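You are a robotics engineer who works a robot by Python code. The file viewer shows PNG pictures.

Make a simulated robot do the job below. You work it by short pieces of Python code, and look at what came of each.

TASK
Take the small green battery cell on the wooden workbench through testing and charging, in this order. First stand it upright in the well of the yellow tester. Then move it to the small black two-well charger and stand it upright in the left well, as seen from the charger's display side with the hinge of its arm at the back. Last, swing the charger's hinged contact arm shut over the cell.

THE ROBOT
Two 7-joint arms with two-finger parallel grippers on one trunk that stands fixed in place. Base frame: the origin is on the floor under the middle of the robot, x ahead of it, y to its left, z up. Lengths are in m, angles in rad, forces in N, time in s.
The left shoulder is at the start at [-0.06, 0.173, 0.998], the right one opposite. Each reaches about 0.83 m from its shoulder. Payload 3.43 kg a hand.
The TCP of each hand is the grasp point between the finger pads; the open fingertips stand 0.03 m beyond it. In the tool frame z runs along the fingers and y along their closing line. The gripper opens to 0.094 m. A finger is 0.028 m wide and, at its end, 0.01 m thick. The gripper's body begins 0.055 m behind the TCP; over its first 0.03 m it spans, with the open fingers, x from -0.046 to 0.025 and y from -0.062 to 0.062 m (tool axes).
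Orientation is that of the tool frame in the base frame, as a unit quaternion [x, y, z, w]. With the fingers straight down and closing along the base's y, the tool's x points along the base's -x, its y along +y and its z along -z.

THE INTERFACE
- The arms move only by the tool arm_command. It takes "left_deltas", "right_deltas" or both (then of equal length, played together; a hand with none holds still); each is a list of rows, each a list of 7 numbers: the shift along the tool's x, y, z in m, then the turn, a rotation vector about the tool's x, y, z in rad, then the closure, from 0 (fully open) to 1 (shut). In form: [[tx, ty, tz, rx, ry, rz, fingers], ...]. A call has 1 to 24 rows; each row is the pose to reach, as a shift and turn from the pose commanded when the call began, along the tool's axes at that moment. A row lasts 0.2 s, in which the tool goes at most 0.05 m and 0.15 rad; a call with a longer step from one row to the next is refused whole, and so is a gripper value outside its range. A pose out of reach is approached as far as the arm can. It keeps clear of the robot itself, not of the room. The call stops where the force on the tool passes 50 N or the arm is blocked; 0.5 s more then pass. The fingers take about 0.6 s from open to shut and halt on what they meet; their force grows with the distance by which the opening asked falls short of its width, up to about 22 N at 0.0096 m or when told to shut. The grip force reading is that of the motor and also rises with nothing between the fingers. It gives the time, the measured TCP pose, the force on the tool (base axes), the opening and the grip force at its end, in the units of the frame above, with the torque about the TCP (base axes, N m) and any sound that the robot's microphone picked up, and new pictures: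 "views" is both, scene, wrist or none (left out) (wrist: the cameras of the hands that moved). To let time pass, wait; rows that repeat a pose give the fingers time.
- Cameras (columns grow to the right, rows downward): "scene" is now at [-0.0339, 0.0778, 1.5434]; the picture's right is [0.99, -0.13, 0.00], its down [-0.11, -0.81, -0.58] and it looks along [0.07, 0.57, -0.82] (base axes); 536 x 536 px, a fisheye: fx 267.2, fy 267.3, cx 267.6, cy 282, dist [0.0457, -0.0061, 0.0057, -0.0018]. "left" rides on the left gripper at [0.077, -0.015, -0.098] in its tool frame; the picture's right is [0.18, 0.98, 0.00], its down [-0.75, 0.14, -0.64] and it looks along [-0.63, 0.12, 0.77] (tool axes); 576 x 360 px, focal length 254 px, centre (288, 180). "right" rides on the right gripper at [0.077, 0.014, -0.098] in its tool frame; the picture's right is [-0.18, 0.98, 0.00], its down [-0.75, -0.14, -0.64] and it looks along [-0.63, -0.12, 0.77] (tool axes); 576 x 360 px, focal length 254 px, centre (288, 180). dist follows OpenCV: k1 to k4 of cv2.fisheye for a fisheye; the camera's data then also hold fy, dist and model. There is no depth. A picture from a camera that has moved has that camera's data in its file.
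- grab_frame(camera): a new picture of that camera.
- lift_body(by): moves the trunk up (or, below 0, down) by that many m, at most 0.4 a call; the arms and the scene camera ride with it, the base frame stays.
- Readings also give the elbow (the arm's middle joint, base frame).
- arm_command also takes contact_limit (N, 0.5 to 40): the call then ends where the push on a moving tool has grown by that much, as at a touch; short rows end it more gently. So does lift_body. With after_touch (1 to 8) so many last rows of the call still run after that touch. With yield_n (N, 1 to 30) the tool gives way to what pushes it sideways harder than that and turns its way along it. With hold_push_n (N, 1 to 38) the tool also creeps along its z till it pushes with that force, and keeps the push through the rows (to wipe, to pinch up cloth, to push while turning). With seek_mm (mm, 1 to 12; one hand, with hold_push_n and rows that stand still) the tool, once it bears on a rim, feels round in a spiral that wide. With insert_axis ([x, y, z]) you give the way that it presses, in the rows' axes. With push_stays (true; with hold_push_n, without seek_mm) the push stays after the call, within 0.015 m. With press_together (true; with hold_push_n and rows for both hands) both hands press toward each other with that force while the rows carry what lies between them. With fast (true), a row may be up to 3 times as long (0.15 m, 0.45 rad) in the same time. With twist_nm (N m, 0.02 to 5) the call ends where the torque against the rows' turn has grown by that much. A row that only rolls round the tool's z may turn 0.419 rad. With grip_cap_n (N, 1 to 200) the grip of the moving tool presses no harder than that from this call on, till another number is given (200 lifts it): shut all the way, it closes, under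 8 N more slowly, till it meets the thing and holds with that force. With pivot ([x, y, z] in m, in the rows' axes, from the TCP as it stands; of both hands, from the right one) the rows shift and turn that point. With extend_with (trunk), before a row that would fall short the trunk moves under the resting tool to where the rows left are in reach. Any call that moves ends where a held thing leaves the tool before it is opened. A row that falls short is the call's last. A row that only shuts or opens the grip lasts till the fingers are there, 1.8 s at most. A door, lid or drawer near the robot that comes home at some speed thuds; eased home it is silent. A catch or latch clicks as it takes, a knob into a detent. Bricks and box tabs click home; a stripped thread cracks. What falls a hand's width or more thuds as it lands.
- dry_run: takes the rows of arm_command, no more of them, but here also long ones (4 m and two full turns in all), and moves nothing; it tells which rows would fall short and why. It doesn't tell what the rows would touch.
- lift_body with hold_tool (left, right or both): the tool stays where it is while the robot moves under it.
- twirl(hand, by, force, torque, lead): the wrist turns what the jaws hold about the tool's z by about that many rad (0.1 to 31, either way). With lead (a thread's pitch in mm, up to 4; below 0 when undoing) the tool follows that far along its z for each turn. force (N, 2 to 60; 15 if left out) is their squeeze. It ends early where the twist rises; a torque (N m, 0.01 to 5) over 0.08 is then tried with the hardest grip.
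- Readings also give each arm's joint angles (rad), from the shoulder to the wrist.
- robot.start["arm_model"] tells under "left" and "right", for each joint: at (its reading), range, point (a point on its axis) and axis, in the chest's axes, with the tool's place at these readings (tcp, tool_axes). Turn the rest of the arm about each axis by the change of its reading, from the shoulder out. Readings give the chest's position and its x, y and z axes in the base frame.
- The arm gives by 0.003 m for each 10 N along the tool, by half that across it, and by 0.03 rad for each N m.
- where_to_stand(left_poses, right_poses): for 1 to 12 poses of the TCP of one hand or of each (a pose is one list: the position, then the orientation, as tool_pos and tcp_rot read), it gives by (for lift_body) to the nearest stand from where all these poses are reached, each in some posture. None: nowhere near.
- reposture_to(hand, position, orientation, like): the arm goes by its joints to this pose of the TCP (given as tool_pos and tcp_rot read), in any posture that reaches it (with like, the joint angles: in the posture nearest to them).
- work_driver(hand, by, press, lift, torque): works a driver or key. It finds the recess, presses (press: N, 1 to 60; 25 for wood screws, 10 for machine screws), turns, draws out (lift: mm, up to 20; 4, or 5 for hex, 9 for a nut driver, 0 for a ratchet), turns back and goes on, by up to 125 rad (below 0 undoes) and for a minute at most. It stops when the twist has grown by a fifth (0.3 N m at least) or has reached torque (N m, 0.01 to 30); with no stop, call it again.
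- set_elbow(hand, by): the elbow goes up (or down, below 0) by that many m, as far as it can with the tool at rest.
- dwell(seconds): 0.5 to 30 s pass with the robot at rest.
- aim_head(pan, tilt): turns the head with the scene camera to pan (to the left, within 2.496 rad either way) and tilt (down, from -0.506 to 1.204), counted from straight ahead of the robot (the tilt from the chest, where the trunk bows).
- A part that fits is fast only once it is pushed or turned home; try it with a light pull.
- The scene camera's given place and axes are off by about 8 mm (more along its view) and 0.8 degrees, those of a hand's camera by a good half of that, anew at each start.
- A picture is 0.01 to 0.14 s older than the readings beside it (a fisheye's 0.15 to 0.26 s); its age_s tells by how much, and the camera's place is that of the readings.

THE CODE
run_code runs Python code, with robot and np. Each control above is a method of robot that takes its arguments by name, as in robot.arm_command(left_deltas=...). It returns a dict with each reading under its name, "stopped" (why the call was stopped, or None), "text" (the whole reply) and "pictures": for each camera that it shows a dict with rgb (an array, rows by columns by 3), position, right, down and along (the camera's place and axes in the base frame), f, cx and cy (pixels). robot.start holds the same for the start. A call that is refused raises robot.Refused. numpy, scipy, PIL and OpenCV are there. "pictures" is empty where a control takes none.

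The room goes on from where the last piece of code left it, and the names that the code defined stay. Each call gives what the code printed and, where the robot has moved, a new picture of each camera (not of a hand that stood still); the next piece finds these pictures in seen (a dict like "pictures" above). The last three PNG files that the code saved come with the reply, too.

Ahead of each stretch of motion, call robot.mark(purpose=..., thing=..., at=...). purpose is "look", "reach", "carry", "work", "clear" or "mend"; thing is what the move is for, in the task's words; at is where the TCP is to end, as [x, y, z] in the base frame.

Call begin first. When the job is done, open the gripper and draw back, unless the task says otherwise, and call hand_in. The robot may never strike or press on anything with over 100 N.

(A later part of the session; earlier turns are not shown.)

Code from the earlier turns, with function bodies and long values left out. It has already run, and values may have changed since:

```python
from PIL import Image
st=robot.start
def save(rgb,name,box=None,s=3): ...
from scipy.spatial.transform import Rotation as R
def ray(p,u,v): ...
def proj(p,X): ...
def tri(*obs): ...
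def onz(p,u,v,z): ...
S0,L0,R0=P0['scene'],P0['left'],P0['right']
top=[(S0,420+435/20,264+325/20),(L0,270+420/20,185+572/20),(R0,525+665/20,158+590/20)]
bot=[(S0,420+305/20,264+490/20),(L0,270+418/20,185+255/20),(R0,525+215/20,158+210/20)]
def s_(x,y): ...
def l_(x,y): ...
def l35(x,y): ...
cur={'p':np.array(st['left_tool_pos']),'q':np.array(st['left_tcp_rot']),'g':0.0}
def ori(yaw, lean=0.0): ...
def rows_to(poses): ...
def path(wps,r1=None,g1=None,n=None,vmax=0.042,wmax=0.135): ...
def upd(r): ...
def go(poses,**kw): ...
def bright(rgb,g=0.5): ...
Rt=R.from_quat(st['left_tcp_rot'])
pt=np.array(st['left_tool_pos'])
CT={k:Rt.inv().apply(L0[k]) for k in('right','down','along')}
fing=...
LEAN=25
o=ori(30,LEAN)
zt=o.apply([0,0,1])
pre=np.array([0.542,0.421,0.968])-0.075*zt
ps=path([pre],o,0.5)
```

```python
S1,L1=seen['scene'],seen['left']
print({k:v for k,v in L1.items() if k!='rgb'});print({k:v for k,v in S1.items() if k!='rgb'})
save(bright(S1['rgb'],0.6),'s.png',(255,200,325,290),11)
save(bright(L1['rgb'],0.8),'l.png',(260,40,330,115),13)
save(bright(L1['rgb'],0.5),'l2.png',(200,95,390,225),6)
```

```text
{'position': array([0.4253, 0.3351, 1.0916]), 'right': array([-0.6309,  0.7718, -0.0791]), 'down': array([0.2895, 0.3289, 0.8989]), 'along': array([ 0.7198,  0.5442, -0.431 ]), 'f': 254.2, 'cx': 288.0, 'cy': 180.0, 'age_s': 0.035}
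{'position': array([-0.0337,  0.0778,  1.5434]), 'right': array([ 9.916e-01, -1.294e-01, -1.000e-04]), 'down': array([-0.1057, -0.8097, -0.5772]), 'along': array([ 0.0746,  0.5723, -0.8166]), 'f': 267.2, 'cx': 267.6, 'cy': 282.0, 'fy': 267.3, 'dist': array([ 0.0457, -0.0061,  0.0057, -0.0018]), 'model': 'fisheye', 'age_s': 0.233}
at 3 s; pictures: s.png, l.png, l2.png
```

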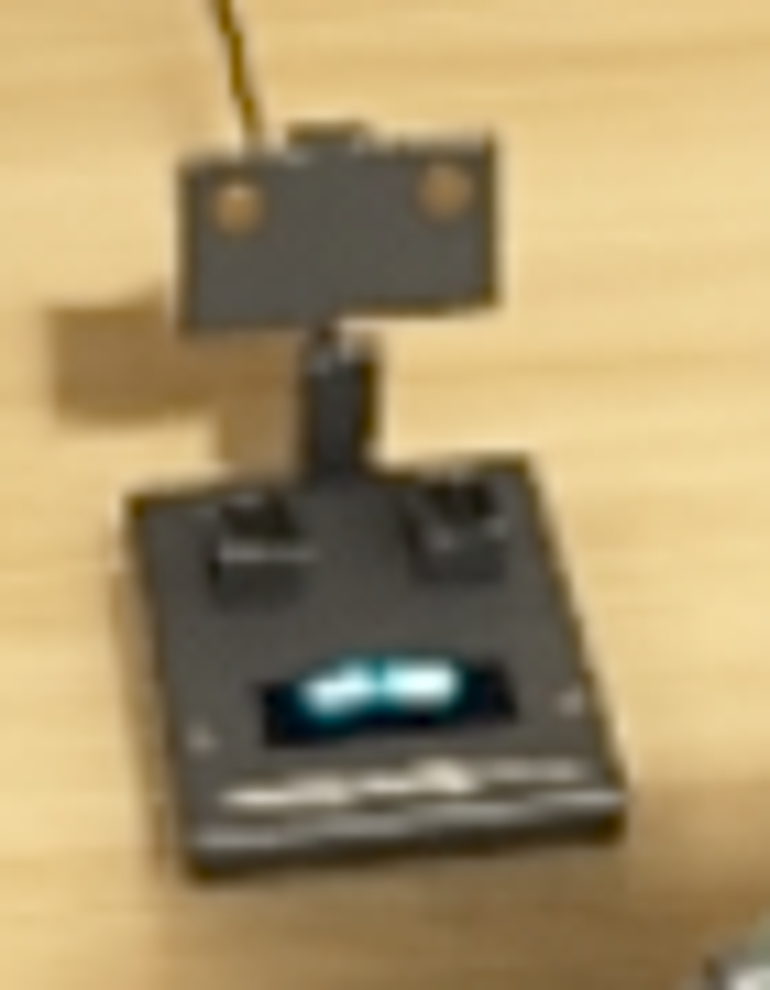

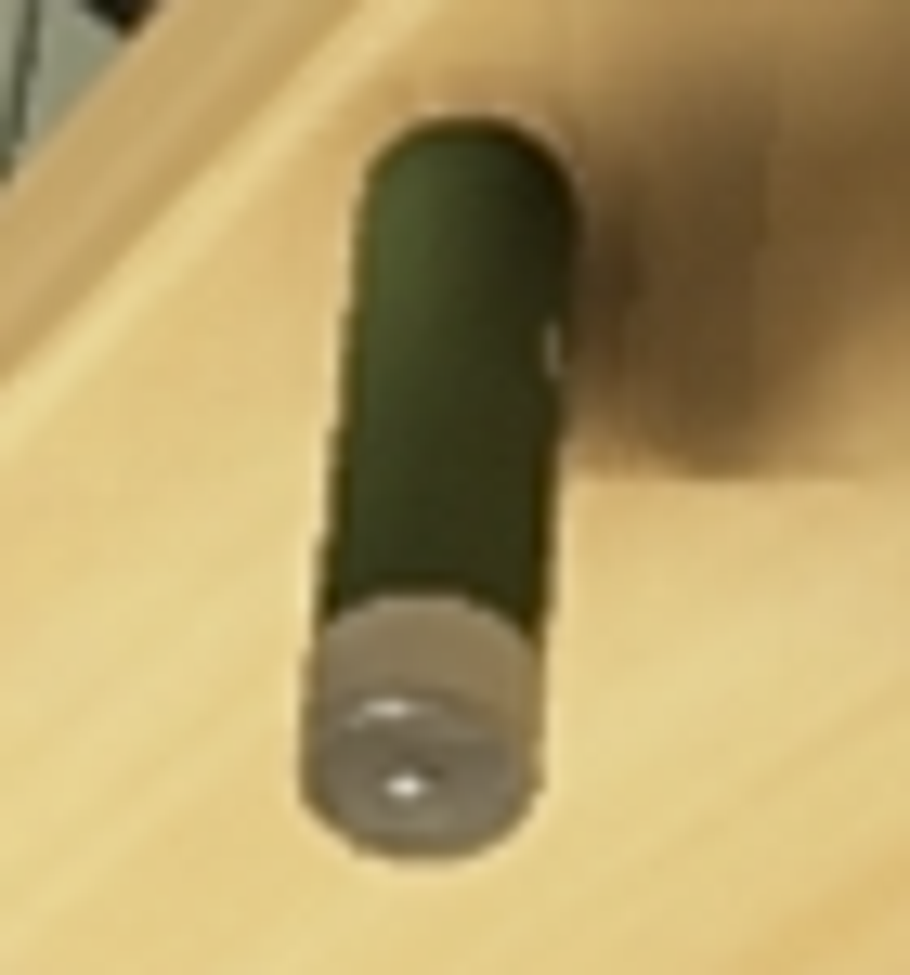

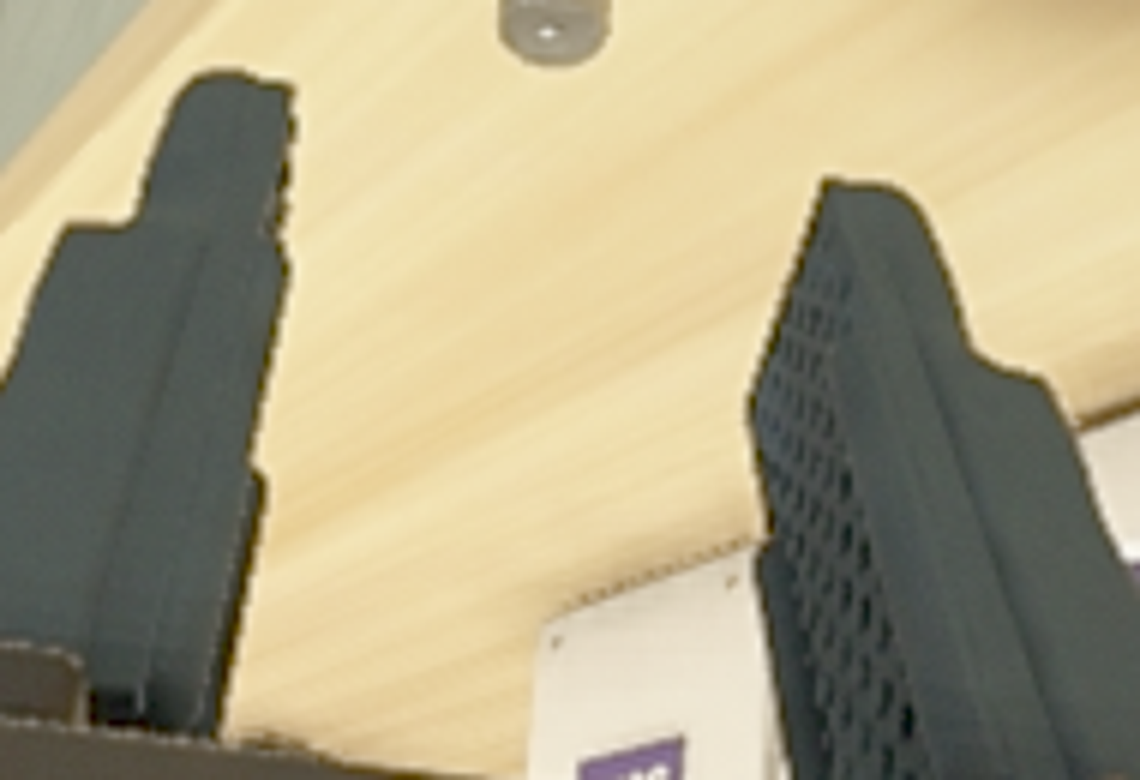

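```python
from scipy.optimize import least_squares
def camR(p): 
    M=np.c_[p['right'],p['down'],p['along']];U,_,V=np.linalg.svd(M);return U@V
Mct=R.from_quat([0,1,0,0]).inv().as_matrix()@camR(L0)
pct=np.array([0.077,-0.015,-0.098])
def tool_from_cam(p):
    Rm=camR(p)@Mct.T; return np.array(p['position'])-Rm@pct,R.from_matrix(Rm)
for p in (L0,L1):
    a,b=tool_from_cam(p);print(a.round(4),b.as_quat().round(4))
print(pre,o.as_quat())
CT=dict(position=pct,right=Mct[:,0],down=Mct[:,1],along=Mct[:,2],f=254.2,cx=288.,cy=180.)
def corr(p,e):
    M=camR(p);q={k:v for k,v in p.items()}
    q['position']=np.array(p['position'])+M@e[:3]
    M2=M@R.from_rotvec(e[3:]).as_matrix()
    q['right'],q['down'],q['along']=M2.T
    return q
OBS=[] # name, cam kind, pic, u, v, sigma
def add(name,kind,p,u,v,s=0.5): OBS.append((name,kind,p,u,v,s))
for (p,u,v),k in zip(top,'SLR'): add('ctop',k,p,u,v,0.7)
for (p,u,v),k in zip(bot,'SLR'): add('cbot',k,p,u,v,0.8)
add('ctop','L',L1,260+418/13,40+778/13);add('cbot','L',L1,260+472/13,40+200/13,0.7)
for n,a,b in [('tcu',s_(330,168),l_(722,587)),('tsL',s_(320,853),l35(328,226)),('tsR',s_(547,823),l35(281,365)),('TEST',s_(415,790),l35(336,304))]:
    add(n,'S',*a,0.7);add(n,'L',*b)
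FING=[(X,uv) for X,uv in fing]+[((0.014,0.0235,0.03),(200+825/6,95+178/6)),((-0.014,0.0235,0.03),(200+748/6,95+408/6)),((0.014,-0.0235,0.03),(200+294/6,95+86/6))]
EXTRA=[lambda X:(X['ctop'][:2]-X['cbot'][:2])/0.0002]
def solve(verbose=True,usef=True):
    names=sorted({o_[0] for o_ in OBS})
    X0=[]
    for n in names:
        ob=[(o_[2],o_[3],o_[4]) for o_ in OBS if o_[0]==n]
        X0.append(tri(*ob)[0] if len(ob)>1 else onz(*ob[0],0.96))
    def un(x): return {k:x[6*i:6*i+6] for i,k in enumerate('LRS')},x[18:22],{n:x[22+3*i:25+3*i] for i,n in enumerate(names)}
    def res(x):
        E,fp,X=un(x);r=[];cache={}
        for n,k,p,u,v,s in OBS:
            if id(p) not in cache: cache[id(p)]=corr(p,E[k])
            r+=list((proj(cache[id(p)],X[n])-[u,v])/s)
        if usef:
            c=corr(CT,E['L'])
            for Xf,uv in FING:
                Xf=np.array(Xf)+[np.sign(Xf[0])*fp[0]+fp[3],np.sign(Xf[1])*fp[1],fp[2]]
                r+=list((proj(c,Xf)-uv)/0.7)
        r+=list(fp/[0.001,0.0007,0.0007,0.0004])
        for k,sp,sr in(('L',0.003,0.006),('R',0.003,0.006),('S',0.006,0.01)): r+=list(E[k][:3]/sp)+list(E[k][3:]/sr)
        for f in EXTRA: r+=list(np.atleast_1d(f(X)))
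        return np.array(r)
    s=least_squares(res,np.r_[np.zeros(22),np.ravel(X0)],x_scale=0.001)
    E,fp,X=un(s.x);sd=un(np.sqrt(np.diag(np.linalg.pinv(s.jac.T@s.jac))))
    if verbose:
        print('cost',round(2*s.cost,1),'n',len(s.fun)-len(s.x),'fp',fp.round(4))
        for k in E: print(k,E[k].round(4),sd[0][k].round(4))
        for n in X: print(n,X[n].round(4),sd[2][n].round(4))
        print('big',[(OBS[i][0],i,s.fun[2*i:2*i+2].round(1)) for i in range(len(OBS)) if np.abs(s.fun[2*i:2*i+2]).max()>2])
    return E,X
E,X=solve();E2,X2=solve(usef=False)
```

```text
[0.2373 0.3588 1.2148] [0. 1. 0. 0.]
[0.5145 0.4029 1.035 ] [-0.2504  0.944   0.0535  0.2083]
[0.51455014 0.40515182 1.03597308] [-0.252684    0.94302953  0.05601869  0.20906461]
cost 6.0 n 30 fp [-0.0007  0.001  -0.0001  0.    ]
L [-0.0002  0.0017  0.0014 -0.0031 -0.0016 -0.0014] [0.0007 0.0008 0.0013 0.0032 0.0043 0.0032]
R [-0.0004 -0.0005  0.0003  0.0004 -0.0015 -0.0012] [0.0027 0.0023 0.0026 0.0051 0.0043 0.0051]
S [-0.0003  0.0017  0.0025 -0.0037 -0.0039  0.0001] [0.0045 0.0049 0.005  0.0072 0.0057 0.0082]
TEST [0.2782 0.4667 0.9387] [0.0038 0.0043 0.0113]
cbot [0.5419 0.4201 0.9138] [0.003  0.0023 0.0047]
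ctop [0.5419 0.4201 0.9605] [0.0031 0.0023 0.0037]
tcu [0.2806 0.5963 1.0165] [0.0087 0.0183 0.0211]
tsL [0.2495 0.4531 0.9376] [0.0028 0.0036 0.0106]
tsR [0.3073 0.4519 0.9407] [0.0044 0.0037 0.0106]
big []
cost 2.4 n 16 fp [-0.  0. -0. -0.]
L [-0.0003  0.0016  0.0004 -0.0025 -0.0022  0.0012] [0.0023 0.0024 0.0024 0.0039 0.0049 0.0055]
R [-0.0004 -0.0006  0.0003  0.0005 -0.0015 -0.0014] [0.0028 0.0025 0.0027 0.0053 0.0048 0.0054]
S [-0.0009  0.0016  0.0019 -0.0036 -0.004   0.001 ] [0.0047 0.005  0.0051 0.0073 0.006  0.0084]
TEST [0.2779 0.4671 0.9382] [0.0043 0.0054 0.0118]
cbot [0.5409 0.4194 0.9144] [0.0036 0.0036 0.0059]
ctop [0.5409 0.4194 0.961 ] [0.0036 0.0036 0.0048]
tcu [0.2815 0.5988 1.0144] [0.0095 0.0198 0.0222]
tsL [0.2491 0.4534 0.9371] [0.0035 0.0048 0.0112]
tsR [0.307  0.452  0.9404] [0.0048 0.0048 0.0111]
big []
at 3 s; pictures: none, as the robot has not moved
```

```python
L0c=corr(L0,E['L'])
def vert(p,base,topuv,z0):
    B=onz(p,*base,z0); o_,d=ray(p,*topuv)
    t=np.dot(B[:2]-o_[:2],d[:2])/np.dot(d[:2],d[:2]); T=o_+t*d
    return B,T.round(4)
f10=lambda x,y:(390+x/10,70+y/10)
for z0 in (0.925,0.938):
    print(vert(L0c,f10(210,207),f10(265,250),z0)); print(vert(L0c,f10(137,345),f10(188,402),z0))
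    for n,uv in dict(BR=(330,425),BL=(405,275),FR=(188,402),FL=(265,250)).items(): print(n,onz(L0c,*f10(*uv),z0+0.018))
    for n,uv in dict(pFR=(480,512),pFL=(555,392),pBR=(515,522),pBL=(597,410)).items(): print(n,onz(L0c,*f10(*uv),z0+0.05))
save(bright(L0['rgb'],0.45),'l.png',(395,80,460,130),16)
S1c=corr(S1,E['S'])
f11=lambda x,y:(255+x/11,200+y/11)
for n,uv,z in [('wL',(258,525),0.955),('wR',(452,505),0.955),('BL',(130,497),.938),('BR',(530,460),.938),('FL',(190,845),.938),('FR',(625,795),.938),('post',(340,345),.988)]: print(n,onz(S1c,*f11(*uv),z))
```

```text
(array([0.2725, 0.5565, 0.925 ]), array([0.2715, 0.557 , 0.9444]))
(array([0.2952, 0.5559, 0.925 ]), array([0.2949, 0.5561, 0.9466]))
BR [0.2957 0.5817 0.943 ]
BL [0.2716 0.5803 0.943 ]
FR [0.2962 0.5582 0.943 ]
FL [0.2719 0.5578 0.943 ]
pFR [0.2926 0.5895 0.975 ]
pFL [0.2738 0.5896 0.975 ]
pBR [0.2931 0.5954 0.975 ]
pBL [0.2752 0.597  0.975 ]
(array([0.2689, 0.5494, 0.938 ]), array([0.2679, 0.5499, 0.9566]))
(array([0.2908, 0.5488, 0.938 ]), array([0.2905, 0.549 , 0.9588]))
BR [0.291  0.5733 0.956 ]
BL [0.2678 0.5719 0.956 ]
FR [0.2915 0.5506 0.956 ]
FL [0.2681 0.5503 0.956 ]
pFR [0.2876 0.5801 0.988 ]
pFL [0.2695 0.5802 0.988 ]
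pBR [0.2881 0.5858 0.988 ]
pBL [0.2708 0.5873 0.988 ]
wL [0.0638 0.6039 0.955 ]
wR [0.1173 0.6047 0.955 ]
BL [0.0329 0.6342 0.938 ]
BR [0.1472 0.6345 0.938 ]
FL [0.0329 0.513  0.938 ]
FR [0.1469 0.5144 0.938 ]
post [0.0902 0.6363 0.988 ]
at 3 s; pictures: l.png
```

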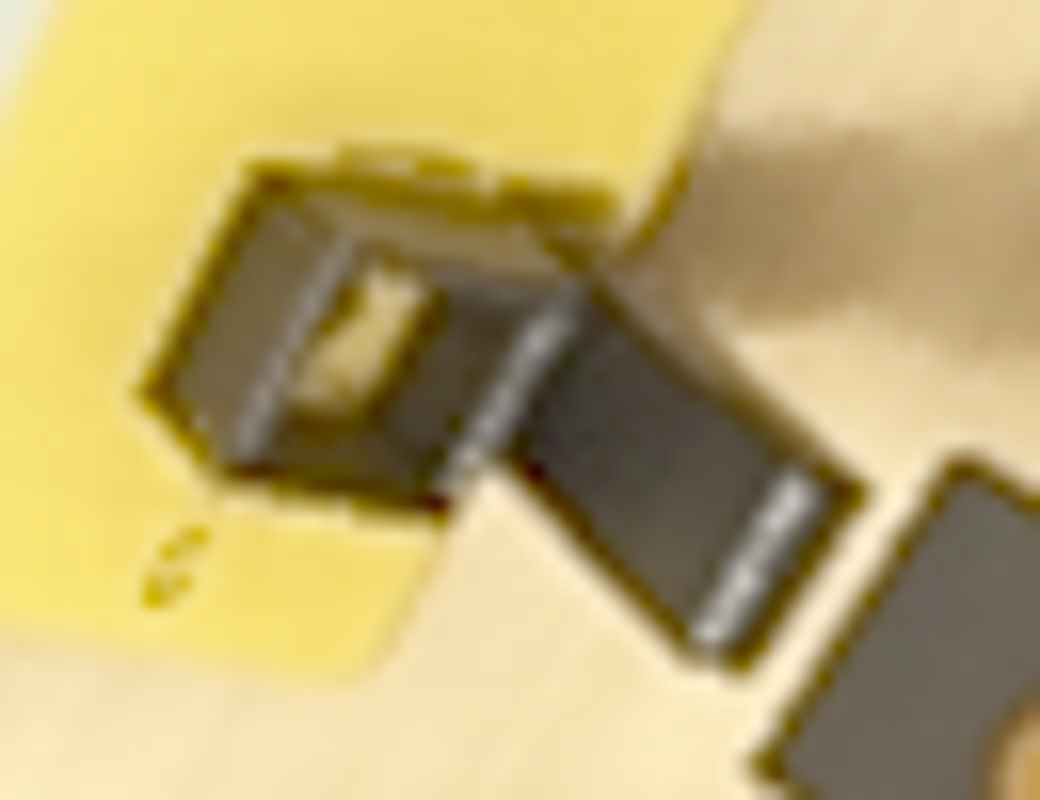

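```python
def sync():
    p=robot.grab_frame(camera='left')['pictures']['left']
    a,b=tool_from_cam(p);cur['p']=a;cur['q']=b.as_quat();print('tcp',a.round(4),b.as_quat().round(4));return p
_=sync()
fw=np.array([np.cos(np.radians(30)),np.sin(np.radians(30)),0])
G=X['ctop']-0.0135*fw+[0,0,0.010]
print(G)
r=go(path([G-0.016*zt],o,0.6,n=5))
L2=sync()
save(bright(L2['rgb'],0.6),'l.png',(230,50,350,170),8)
```

```text
tcp [0.5145 0.4029 1.035 ] [-0.2504  0.944   0.0535  0.2083]
[0.53019024 0.41338997 0.97046305]
{'stopped': None, 'time': 4.5, 'left_tool_pos': [0.5246, 0.4105, 0.9863], 'left_tcp_rot': [-0.253, 0.943, 0.058, 0.21], 'left_force': [-0.3, -0.3, -0.4], 'left_ft_torque': [0.04, 0.0, -0.01], 'left_opening': 0.0381, 'left_gripper_force': 0.1, 'left_elbow': [0.1586, 0.3061, 1.1988], 'left_joint angles': [0.244, 0.518, 0.077, 1.052, -0.545, 0.96, 0.433]}
tcp [0.5246 0.4115 0.9853] [-0.2547  0.9422  0.0574  0.2098]
at 5 s; pictures: scene, left, l.png
```

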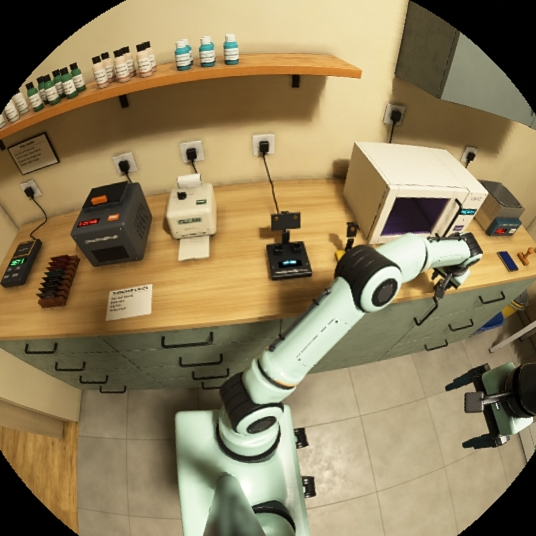

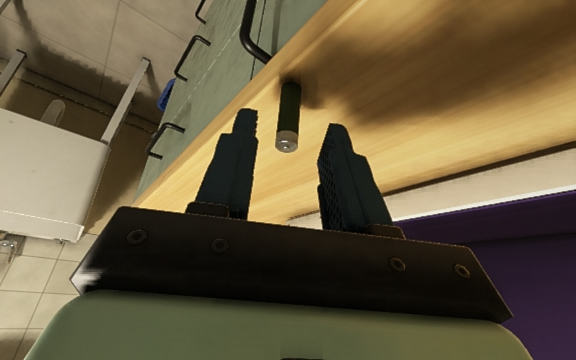

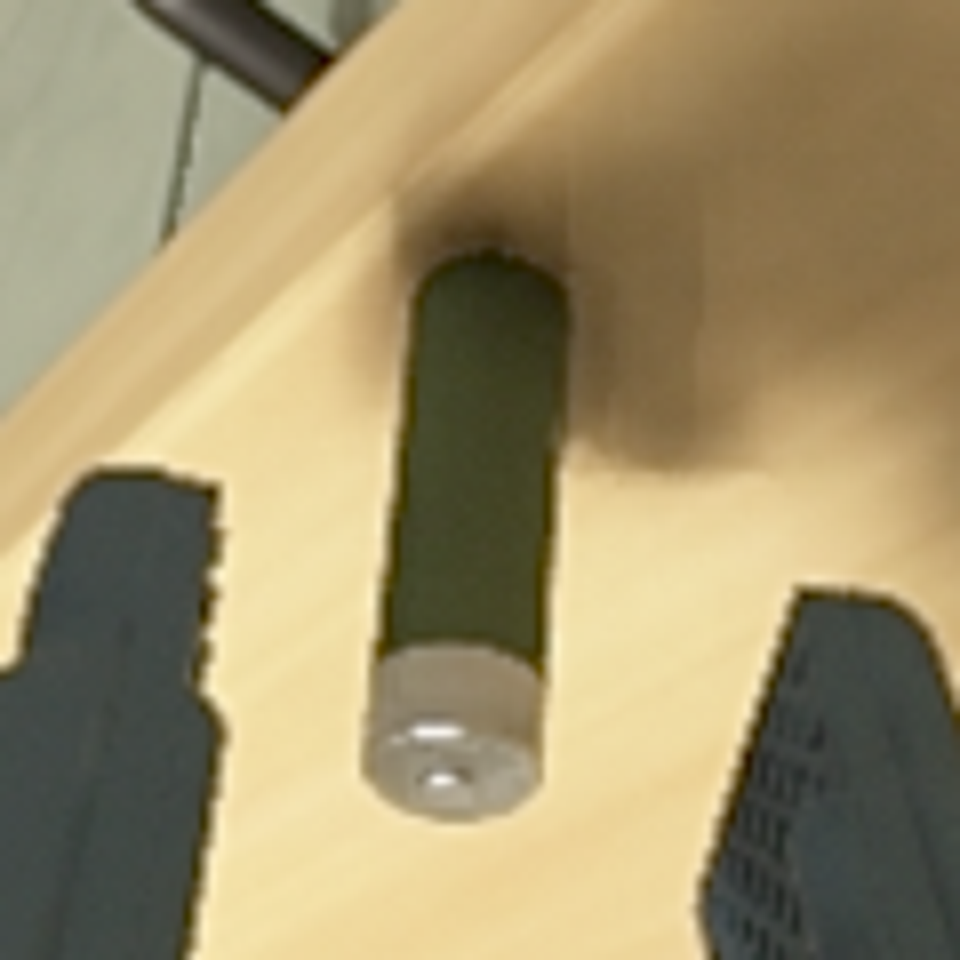

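```python
add('ctop','L',L2,230+452/8,50+774/8,0.4);add('cbot','L',L2,230+491/8,50+305/8,0.6)
FING+=[((0.014,0.0188,0.03),(230+797/8,50+590/8)),((-0.014,0.0188,0.03),(230+698/8,50+900/8)),((0.014,-0.0188,0.03),(230+220/8,50+484/8))]
E,X=solve()
from PIL import ImageDraw
def overlay(p,name,box,s,curves,g=0.6,kind='L'):
    pc=corr(p,E[kind]);im=Image.fromarray(bright(p['rgb'],g)).crop(box);im=im.resize((im.width*s,im.height*s),Image.BICUBIC);d=ImageDraw.Draw(im)
    for c in curves:
        uv=[tuple((proj(pc,x)-box[:2])*s) for x in c];d.line(uv,fill=(255,0,255),width=1)
    im.save(name)
def circ(c,r): return [np.array(c)+r*np.array([np.cos(t),np.sin(t),0]) for t in np.linspace(0,2*np.pi,60)]
cv_=[circ(X['ctop'],0.007),circ(X['cbot'],0.007)]
overlay(L2,'l.png',(255,70,325,160),11,cv_);overlay(L1,'l2.png',(260,40,330,115),12,cv_)
```

```text
cost 10.5 n 40 fp [-0.0006  0.0012 -0.      0.    ]
L [-0.0005  0.0018  0.001  -0.0023  0.0005 -0.0001] [0.0005 0.0007 0.0012 0.0028 0.0029 0.0028]
R [-0.0005 -0.0007  0.0002  0.0006 -0.0016 -0.0016] [0.0027 0.0023 0.0026 0.0051 0.004  0.0051]
S [-0.0008  0.0015  0.0021 -0.0034 -0.0044  0.0005] [0.0045 0.0049 0.005  0.0072 0.0056 0.0082]
TEST [0.278  0.4677 0.9379] [0.0038 0.0041 0.0113]
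cbot [0.542  0.4207 0.9129] [0.0015 0.0012 0.0019]
ctop [0.542  0.4208 0.9598] [0.0015 0.0012 0.0015]
tcu [0.281  0.5988 1.0148] [0.0087 0.0182 0.0211]
tsL [0.2492 0.4539 0.9368] [0.0028 0.0035 0.0106]
tsR [0.3072 0.4527 0.9399] [0.0044 0.0035 0.0106]
big []
at 5 s; pictures: l.png, l2.png
```

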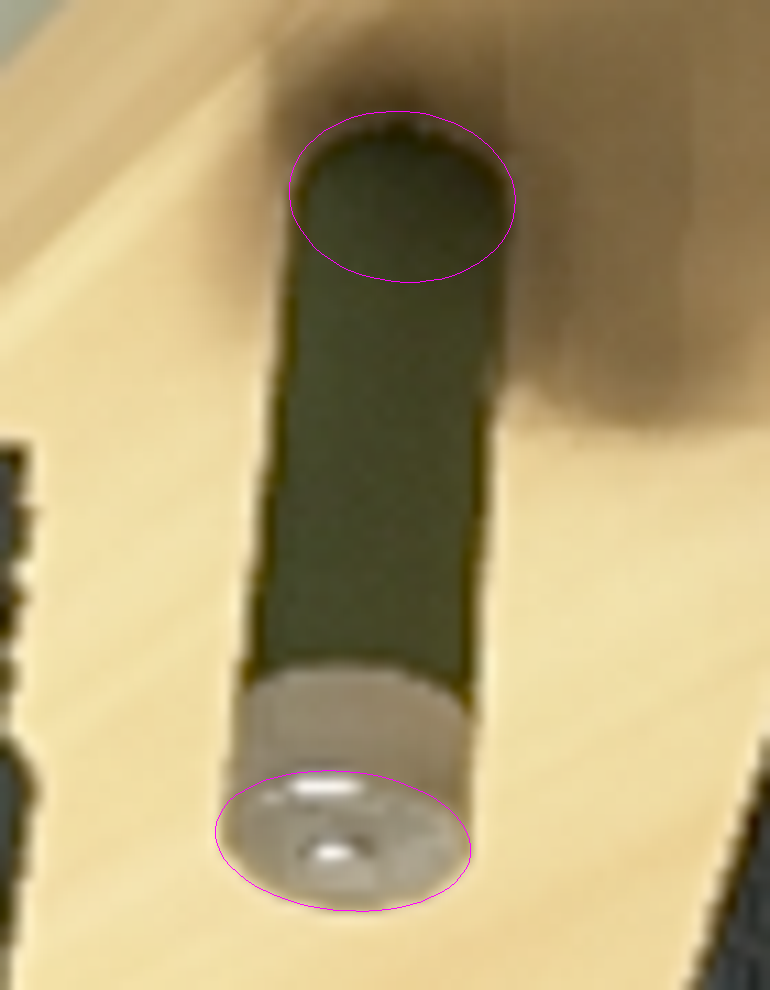

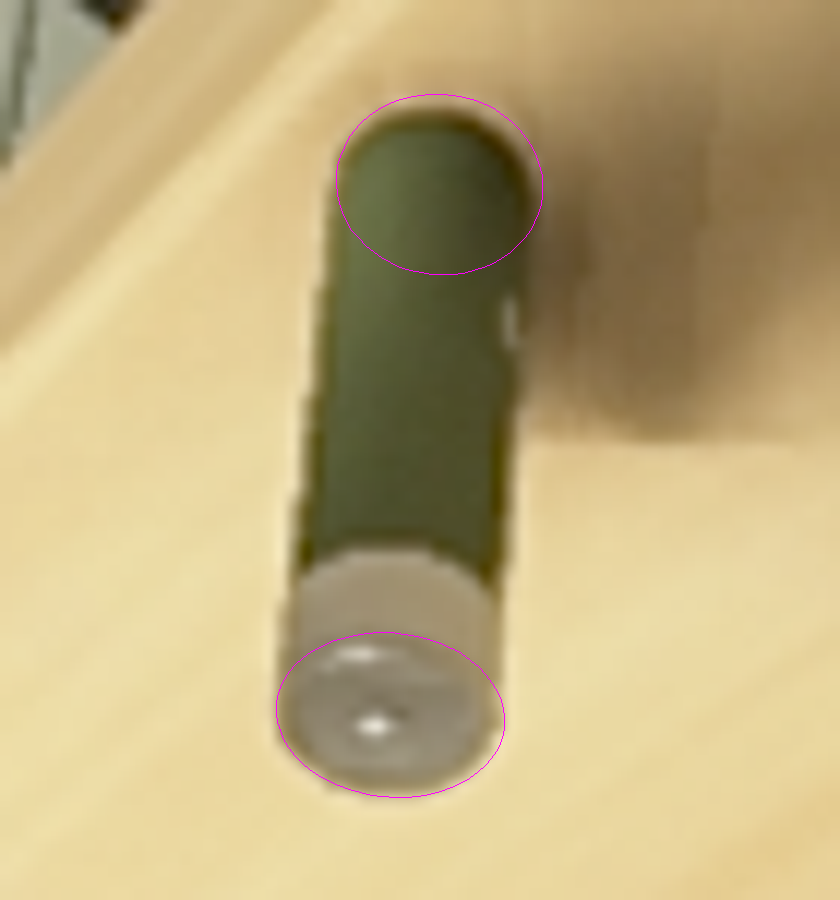

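```python
G=X['ctop']-0.0135*fw+[0,0,0.011]
print(G)
ps=path([G],o,0.72,n=4)
ps+=[(G,o,0.75),(G,o,1.0)]
r=go(ps)
L3=sync()
save(bright(L3['rgb'],0.5),'l.png',(230,70,350,200),8)
```

```text
[0.5303123  0.41400054 0.97079468]
{'stopped': None, 'time': 6.6, 'left_tool_pos': [0.5304, 0.4141, 0.9715], 'left_tcp_rot': [-0.253, 0.942, 0.059, 0.211], 'left_force': [0.7, 0.2, -1.0], 'left_ft_torque': [0.01, 0.0, -0.01], 'left_opening': 0.0129, 'left_gripper_force': 21.7, 'left_elbow': [0.162, 0.3061, 1.1924], 'left_joint angles': [0.251, 0.55, 0.073, 1.042, -0.545, 0.939, 0.433]}
tcp [0.5305 0.4141 0.9725] [-0.2554  0.9419  0.0574  0.2107]
at 7 s; pictures: scene, left, l.png
```

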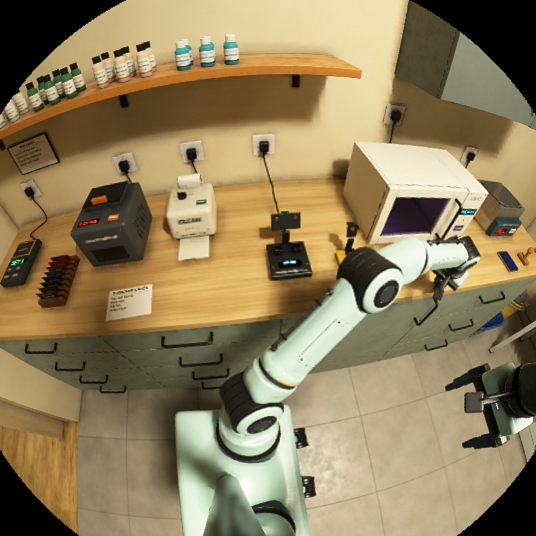

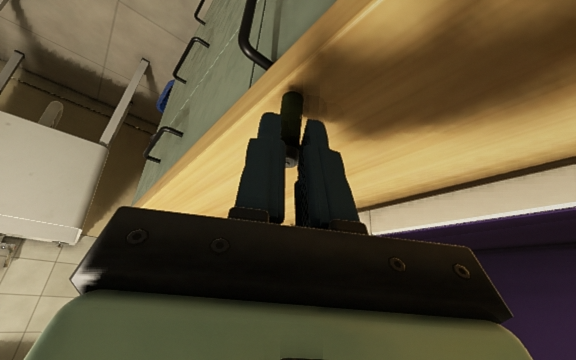

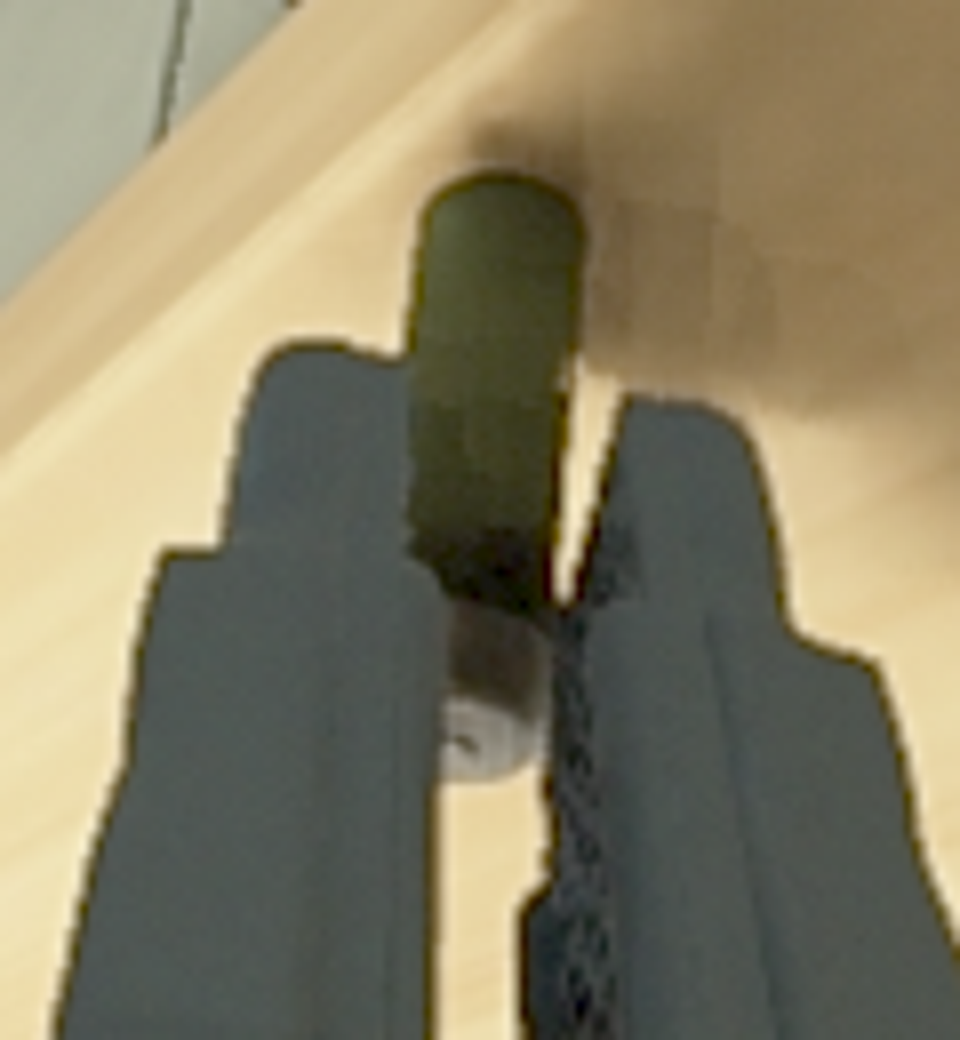

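```python
FING+=[((0.014,0.0065,0.03),(230+627/8,70+397/8))]
Gq=R.from_quat([-0.2545,0.942,0.058,0.2105])
cur['p']=np.array([0.5304,0.4141,0.9715]);cur['q']=Gq.as_quat()
cb_tool=Gq.inv().apply(np.array([0.542,0.4208,0.9138])-cur['p']);up_tool=Gq.inv().apply([0,0,1])
print(cb_tool,up_tool)
o90=R.from_euler('z',60,degrees=True)*Gq
def tcp_for(bottom,r): return np.array(bottom)-r.apply(cb_tool)
H=tcp_for([0.280,0.555,0.957+0.045],o90);print(H)
ps=path([[0.524,0.414,1.005],[0.47,0.435,1.05],[0.36,0.49,1.068],H],o90,1.0,n=16)
# keep the turn out of the first lift
print(robot.dry_run(left_deltas=rows_to(ps))['text'])
for p,r_,g in ps: print(p.round(3),(p+r_.apply(cb_tool)).round(3))
```

```text
[ 0.01247258 -0.00018227  0.05790632] [-0.42618561  0.00212791 -0.90463324]
[0.28000237 0.54160411 1.0597    ]
every row is in reach
[0.53  0.414 0.975] [0.542 0.421 0.918]
[0.529 0.414 0.986] [0.54  0.421 0.928]
[0.525 0.414 1.002] [0.536 0.422 0.945]
[0.514 0.417 1.021] [0.524 0.425 0.963]
[0.492 0.425 1.039] [0.502 0.435 0.981]
[0.469 0.436 1.05 ] [0.477 0.446 0.993]
[0.446 0.446 1.057] [0.453 0.457 0.999]
[0.421 0.458 1.062] [0.428 0.469 1.004]
[0.396 0.47  1.066] [0.402 0.482 1.008]
[0.372 0.483 1.068] [0.376 0.496 1.01 ]
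[0.348 0.497 1.068] [0.352 0.51  1.01 ]
[0.325 0.511 1.067] [0.327 0.524 1.009]
[0.305 0.524 1.064] [0.307 0.537 1.007]
[0.291 0.534 1.062] [0.292 0.547 1.004]
[0.283 0.54  1.06 ] [0.283 0.553 1.003]
[0.28  0.542 1.06 ] [0.28  0.555 1.002]
at 7 s; pictures: scene
```

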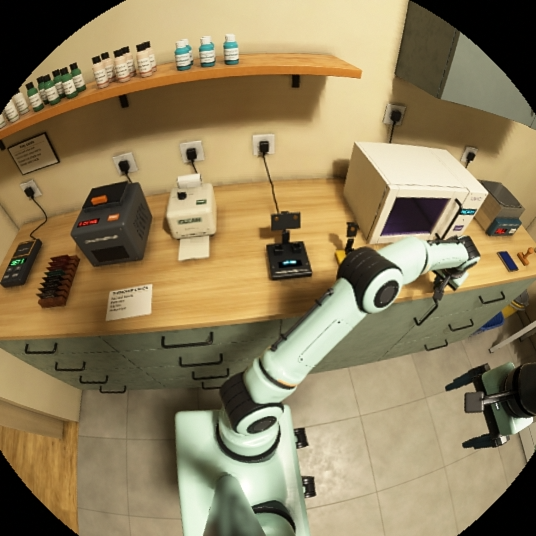

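```python
robot.mark(purpose="carry",thing="green battery cell to the tester's well",at=[0.280,0.548,0.996])
r=go(ps)
def snap(n=4,cam='left'):
    # several stills at rest: average the picture and the pose readings
    P=[robot.grab_frame(camera=cam)['pictures'][cam] for _ in range(n)]
    print([np.round(p['position'],4).tolist() for p in P])
    q=dict(P[-1]);q['rgb']=np.mean([p['rgb'] for p in P],0).astype(np.uint8)
    for k in('position','right','down','along'): q[k]=np.mean([p[k] for p in P],0)
    return q
L4=snap(3);print(tool_from_cam(L4)[0].round(4),tool_from_cam(L4)[1].as_quat().round(4),H,o90.as_quat())
save(bright(L4['rgb'],0.5),'l.png',(230,10,370,150),8)
```

```text
{'stopped': None, 'time': 10.2, 'left_tool_pos': [0.281, 0.5422, 1.0589], 'left_tcp_rot': [-0.69, 0.69, 0.156, 0.154], 'left_force': [0.8, 0.2, -0.2], 'left_ft_torque': [0.0, -0.01, -0.03], 'left_opening': 0.0129, 'left_gripper_force': 22.2, 'left_elbow': [0.0273, 0.2993, 1.2835], 'left_joint angles': [0.258, 0.037, -0.246, 1.478, -0.651, 1.141, 1.206]}
[[0.2959, 0.431, 1.1154], [0.2959, 0.431, 1.1154], [0.2959, 0.431, 1.1154]]
[0.2804 0.5424 1.0597] [ 0.6907 -0.6893 -0.1558 -0.1534] [0.28000237 0.54160411 1.0597    ] [-0.69146968  0.68861187  0.15549436  0.15331303]
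at 10 s; pictures: scene, left, l.png
```

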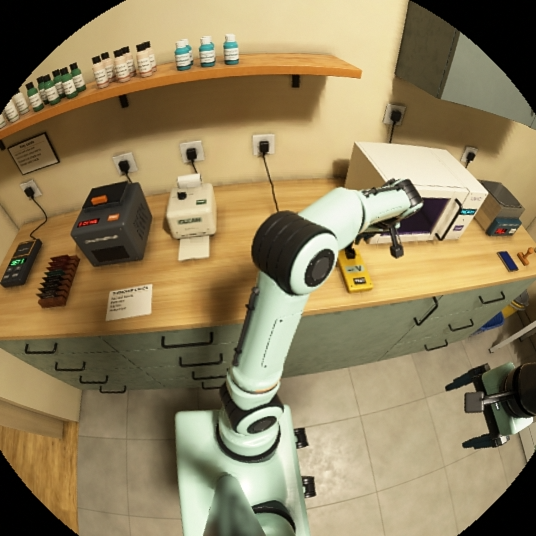

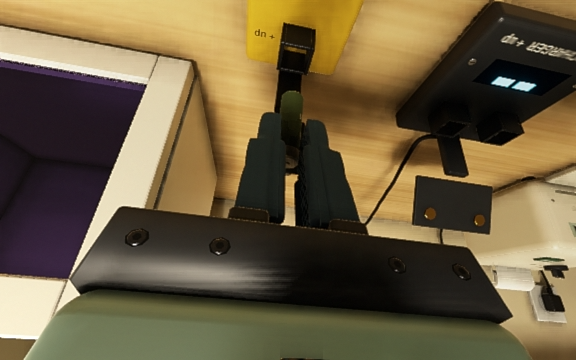

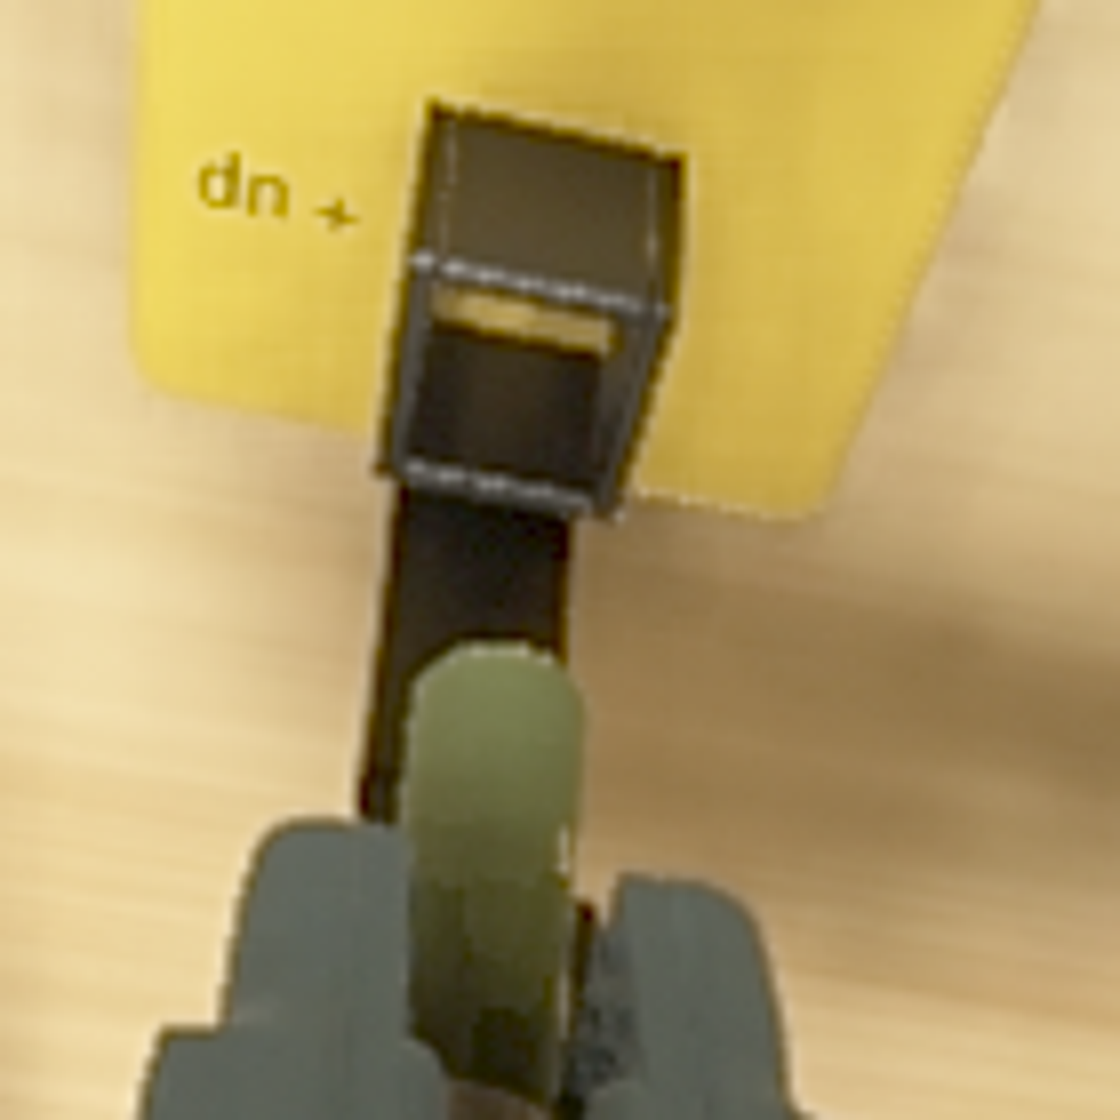

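```python
a8=lambda x,y:(230+x/8,10+y/8)
a16=lambda x,y:(395+x/16,80+y/16)
for n,uv in dict(twFRb=(428,99),twFLb=(686,157),twFR=(407,259),twFL=(675,318),twBR=(377,474),twBL=(617,522)).items(): add(n,'L',L4,*a8(*uv),0.5)
for n,uv,s in [('twFLb',(250,165),.6),('twFRb',(135,392),.5),('twFR',(222,478),.7),('twBR',(447,520),.5),('twFL',(340,235),1.2),('twBL',(580,275),1.2)]: add(n,'L',L0,*a16(*uv),s)
def boxc(pre_):
    def f(X):
        FR,FL,BR,BL,FRb,FLb=[X[pre_+k] for k in('FR','FL','BR','BL','FRb','FLb')]
        e1=FR-FL;e2=BR-FR
        return np.r_[FR[2]-FL[2],FR[2]-BR[2],FR[2]-BL[2],FRb[2]-FLb[2],(FR-FRb)[:2],(FL-FLb)[:2],(BR-BL-e1)[:2],e2[0]+e1[1],e2[1]-e1[0]]/0.0002
    return f
EXTRA.append(boxc('tw'))
E,X=solve()
tw=np.mean([X['tw'+k] for k in('FR','FL','BR','BL')],0);print('tester well',tw)
save(bright(L4['rgb'],0.45),'l.png',(390,70,540,240),7)
save(bright(L4['rgb'],0.45),'l2.png',(420,90,530,185),10)
```

```text
cost 23.0 n 60 fp [-0.0005  0.0013 -0.0002  0.    ]
L [-0.001   0.0017  0.0004 -0.0039  0.0034  0.0035] [0.0004 0.0007 0.001  0.0026 0.0026 0.0021]
R [-0.0005 -0.0007  0.0002  0.0007 -0.0016 -0.0017] [0.0027 0.0023 0.0026 0.0051 0.004  0.0051]
S [-0.0013  0.0012  0.0013 -0.0028 -0.0046  0.0014] [0.0045 0.005  0.005  0.0071 0.0056 0.0081]
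TEST [0.279  0.4699 0.9355] [0.0038 0.0041 0.0114]
cbot [0.5422 0.4211 0.9124] [0.0015 0.0012 0.0019]
ctop [0.5422 0.4211 0.9596] [0.0015 0.0011 0.0015]
tcu [0.2833 0.6044 1.0108] [0.0089 0.0186 0.0215]
tsL [0.2499 0.4559 0.9348] [0.0028 0.0034 0.0107]
tsR [0.3084 0.4548 0.9376] [0.0044 0.0035 0.0107]
twBL [0.2679 0.5762 0.9569] [0.0004 0.0017 0.0024]
twBR [0.2917 0.5763 0.9568] [0.0003 0.0017 0.0024]
twFL [0.2681 0.5526 0.957 ] [0.0004 0.0014 0.0024]
twFLb [0.2681 0.5526 0.9357] [0.0004 0.0014 0.0028]
twFR [0.2918 0.5527 0.9569] [0.0003 0.0014 0.0024]
twFRb [0.2919 0.5526 0.9357] [0.0003 0.0014 0.0028]
big []
tester well [0.27987065 0.56445299 0.95691954]
at 10 s; pictures: l.png, l2.png
```

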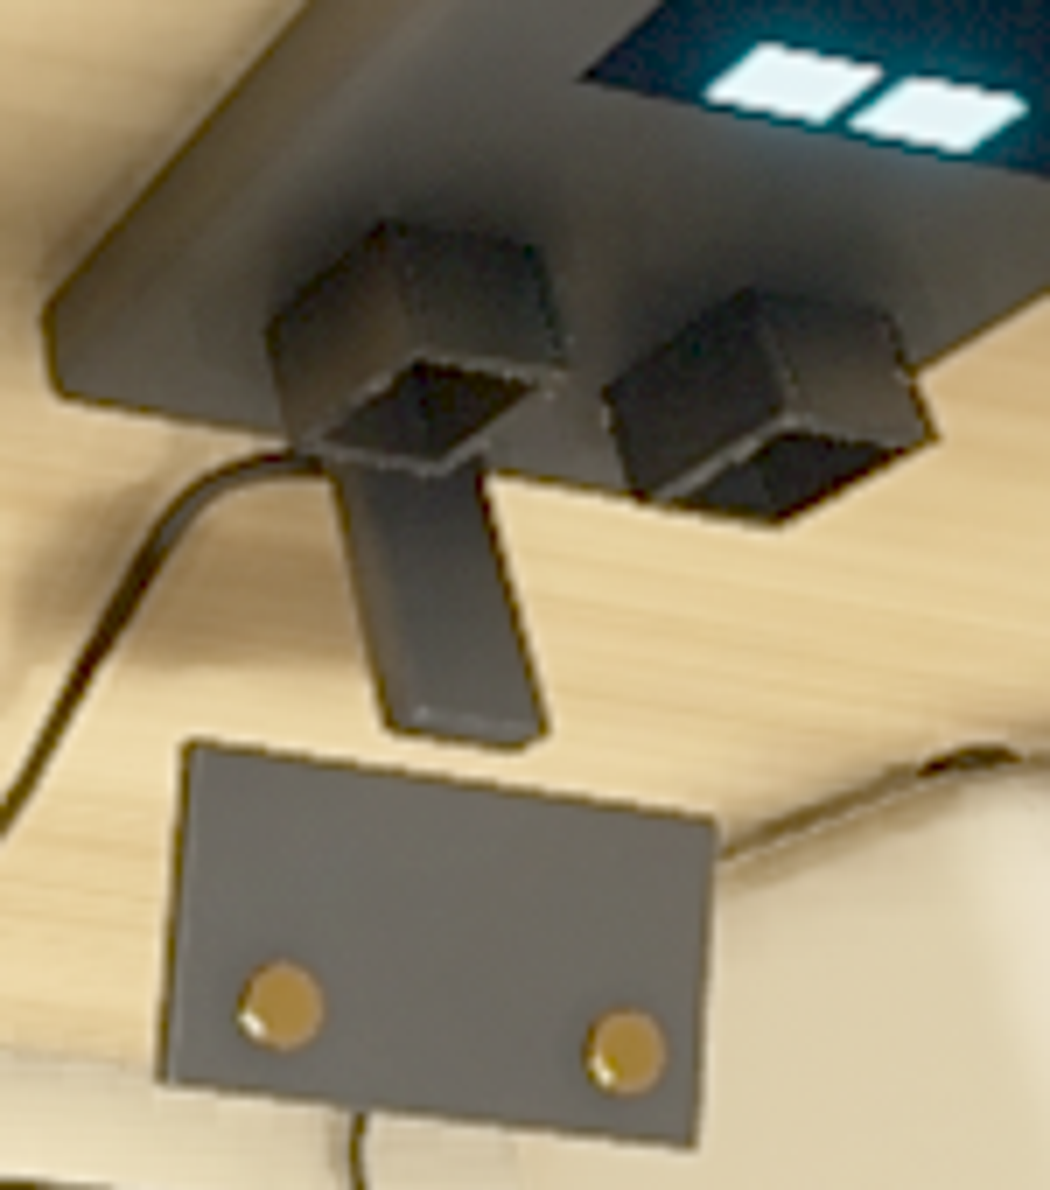

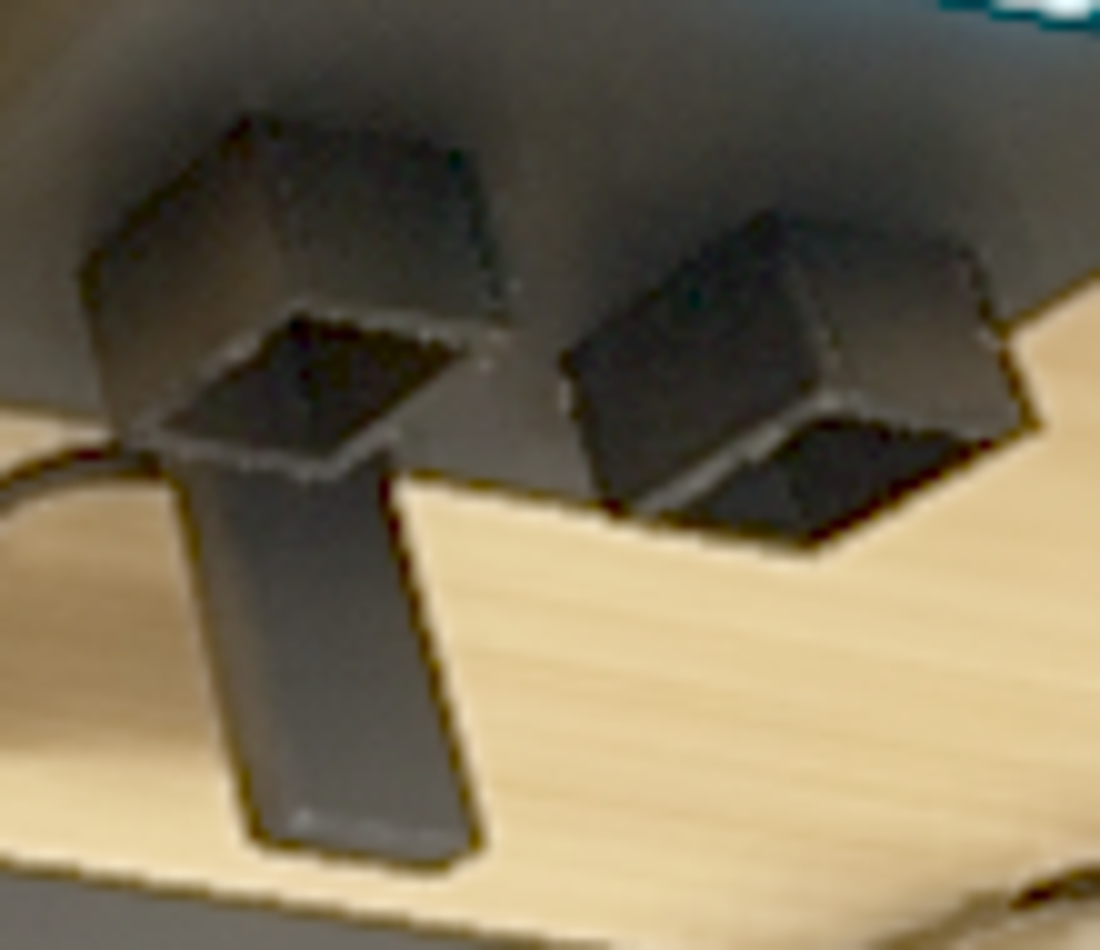

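```python
cb_tool=Gq.inv().apply(np.array([0.5422,0.4211,0.9135])-np.array([0.5304,0.4141,0.9715]))
CMD={'p':H.copy(),'r':o90}
def cgo(wps=None,r1=None,g1=None,n=None,poses=None,**kw):
    cur['p']=CMD['p'].copy();cur['q']=CMD['r'].as_quat()
    if poses is None: poses=path(wps,r1,g1,n)
    r=go(poses,**kw)
    CMD['p']=np.array(poses[-1][0]);CMD['r']=poses[-1][1]
    return r
T1=tcp_for([tw[0],tw[1],tw[2]+0.012],o90);print(T1)
r=cgo([T1],o90,1.0,n=5)
L5=snap(2);a5,b5=tool_from_cam(L5);print(a5.round(4),b5.as_quat().round(4))
def sq(c,h): return [np.array(c)+[sx*h,sy*h,0] for sx,sy in((1,1),(1,-1),(-1,-1),(-1,1),(1,1))]
cb=a5+b5.apply(cb_tool);print(cb)
overlay(L5,'l.png',(260,40,335,125),12,[sq(tw,0.01185),sq(tw,0.009),circ(cb,0.0067),circ([cb[0],cb[1],tw[2]],0.0067)],0.5)
save(bright(L5['rgb'],0.5),'l2.png',(260,40,335,125),12)
```

```text
[0.28003282 0.55073389 1.02691954]
{'stopped': None, 'time': 11.5, 'left_tool_pos': [0.2809, 0.5504, 1.0274], 'left_tcp_rot': [-0.69, 0.69, 0.156, 0.154], 'left_force': [-0.1, -0.1, 0.1], 'left_ft_torque': [0.0, -0.03, 0.01], 'left_opening': 0.0129, 'left_gripper_force': 22.5, 'left_elbow': [0.034, 0.3043, 1.2785], 'left_joint angles': [0.284, 0.072, -0.269, 1.531, -0.646, 1.045, 1.22]}
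[[0.295, 0.4382, 1.0825], [0.295, 0.4382, 1.0825]]
[0.2796 0.5497 1.0268] [ 0.6901 -0.6898 -0.1561 -0.1533]
[0.27942742 0.56341886 0.9688258 ]
at 11 s; pictures: scene, left, l.png, l2.png
```

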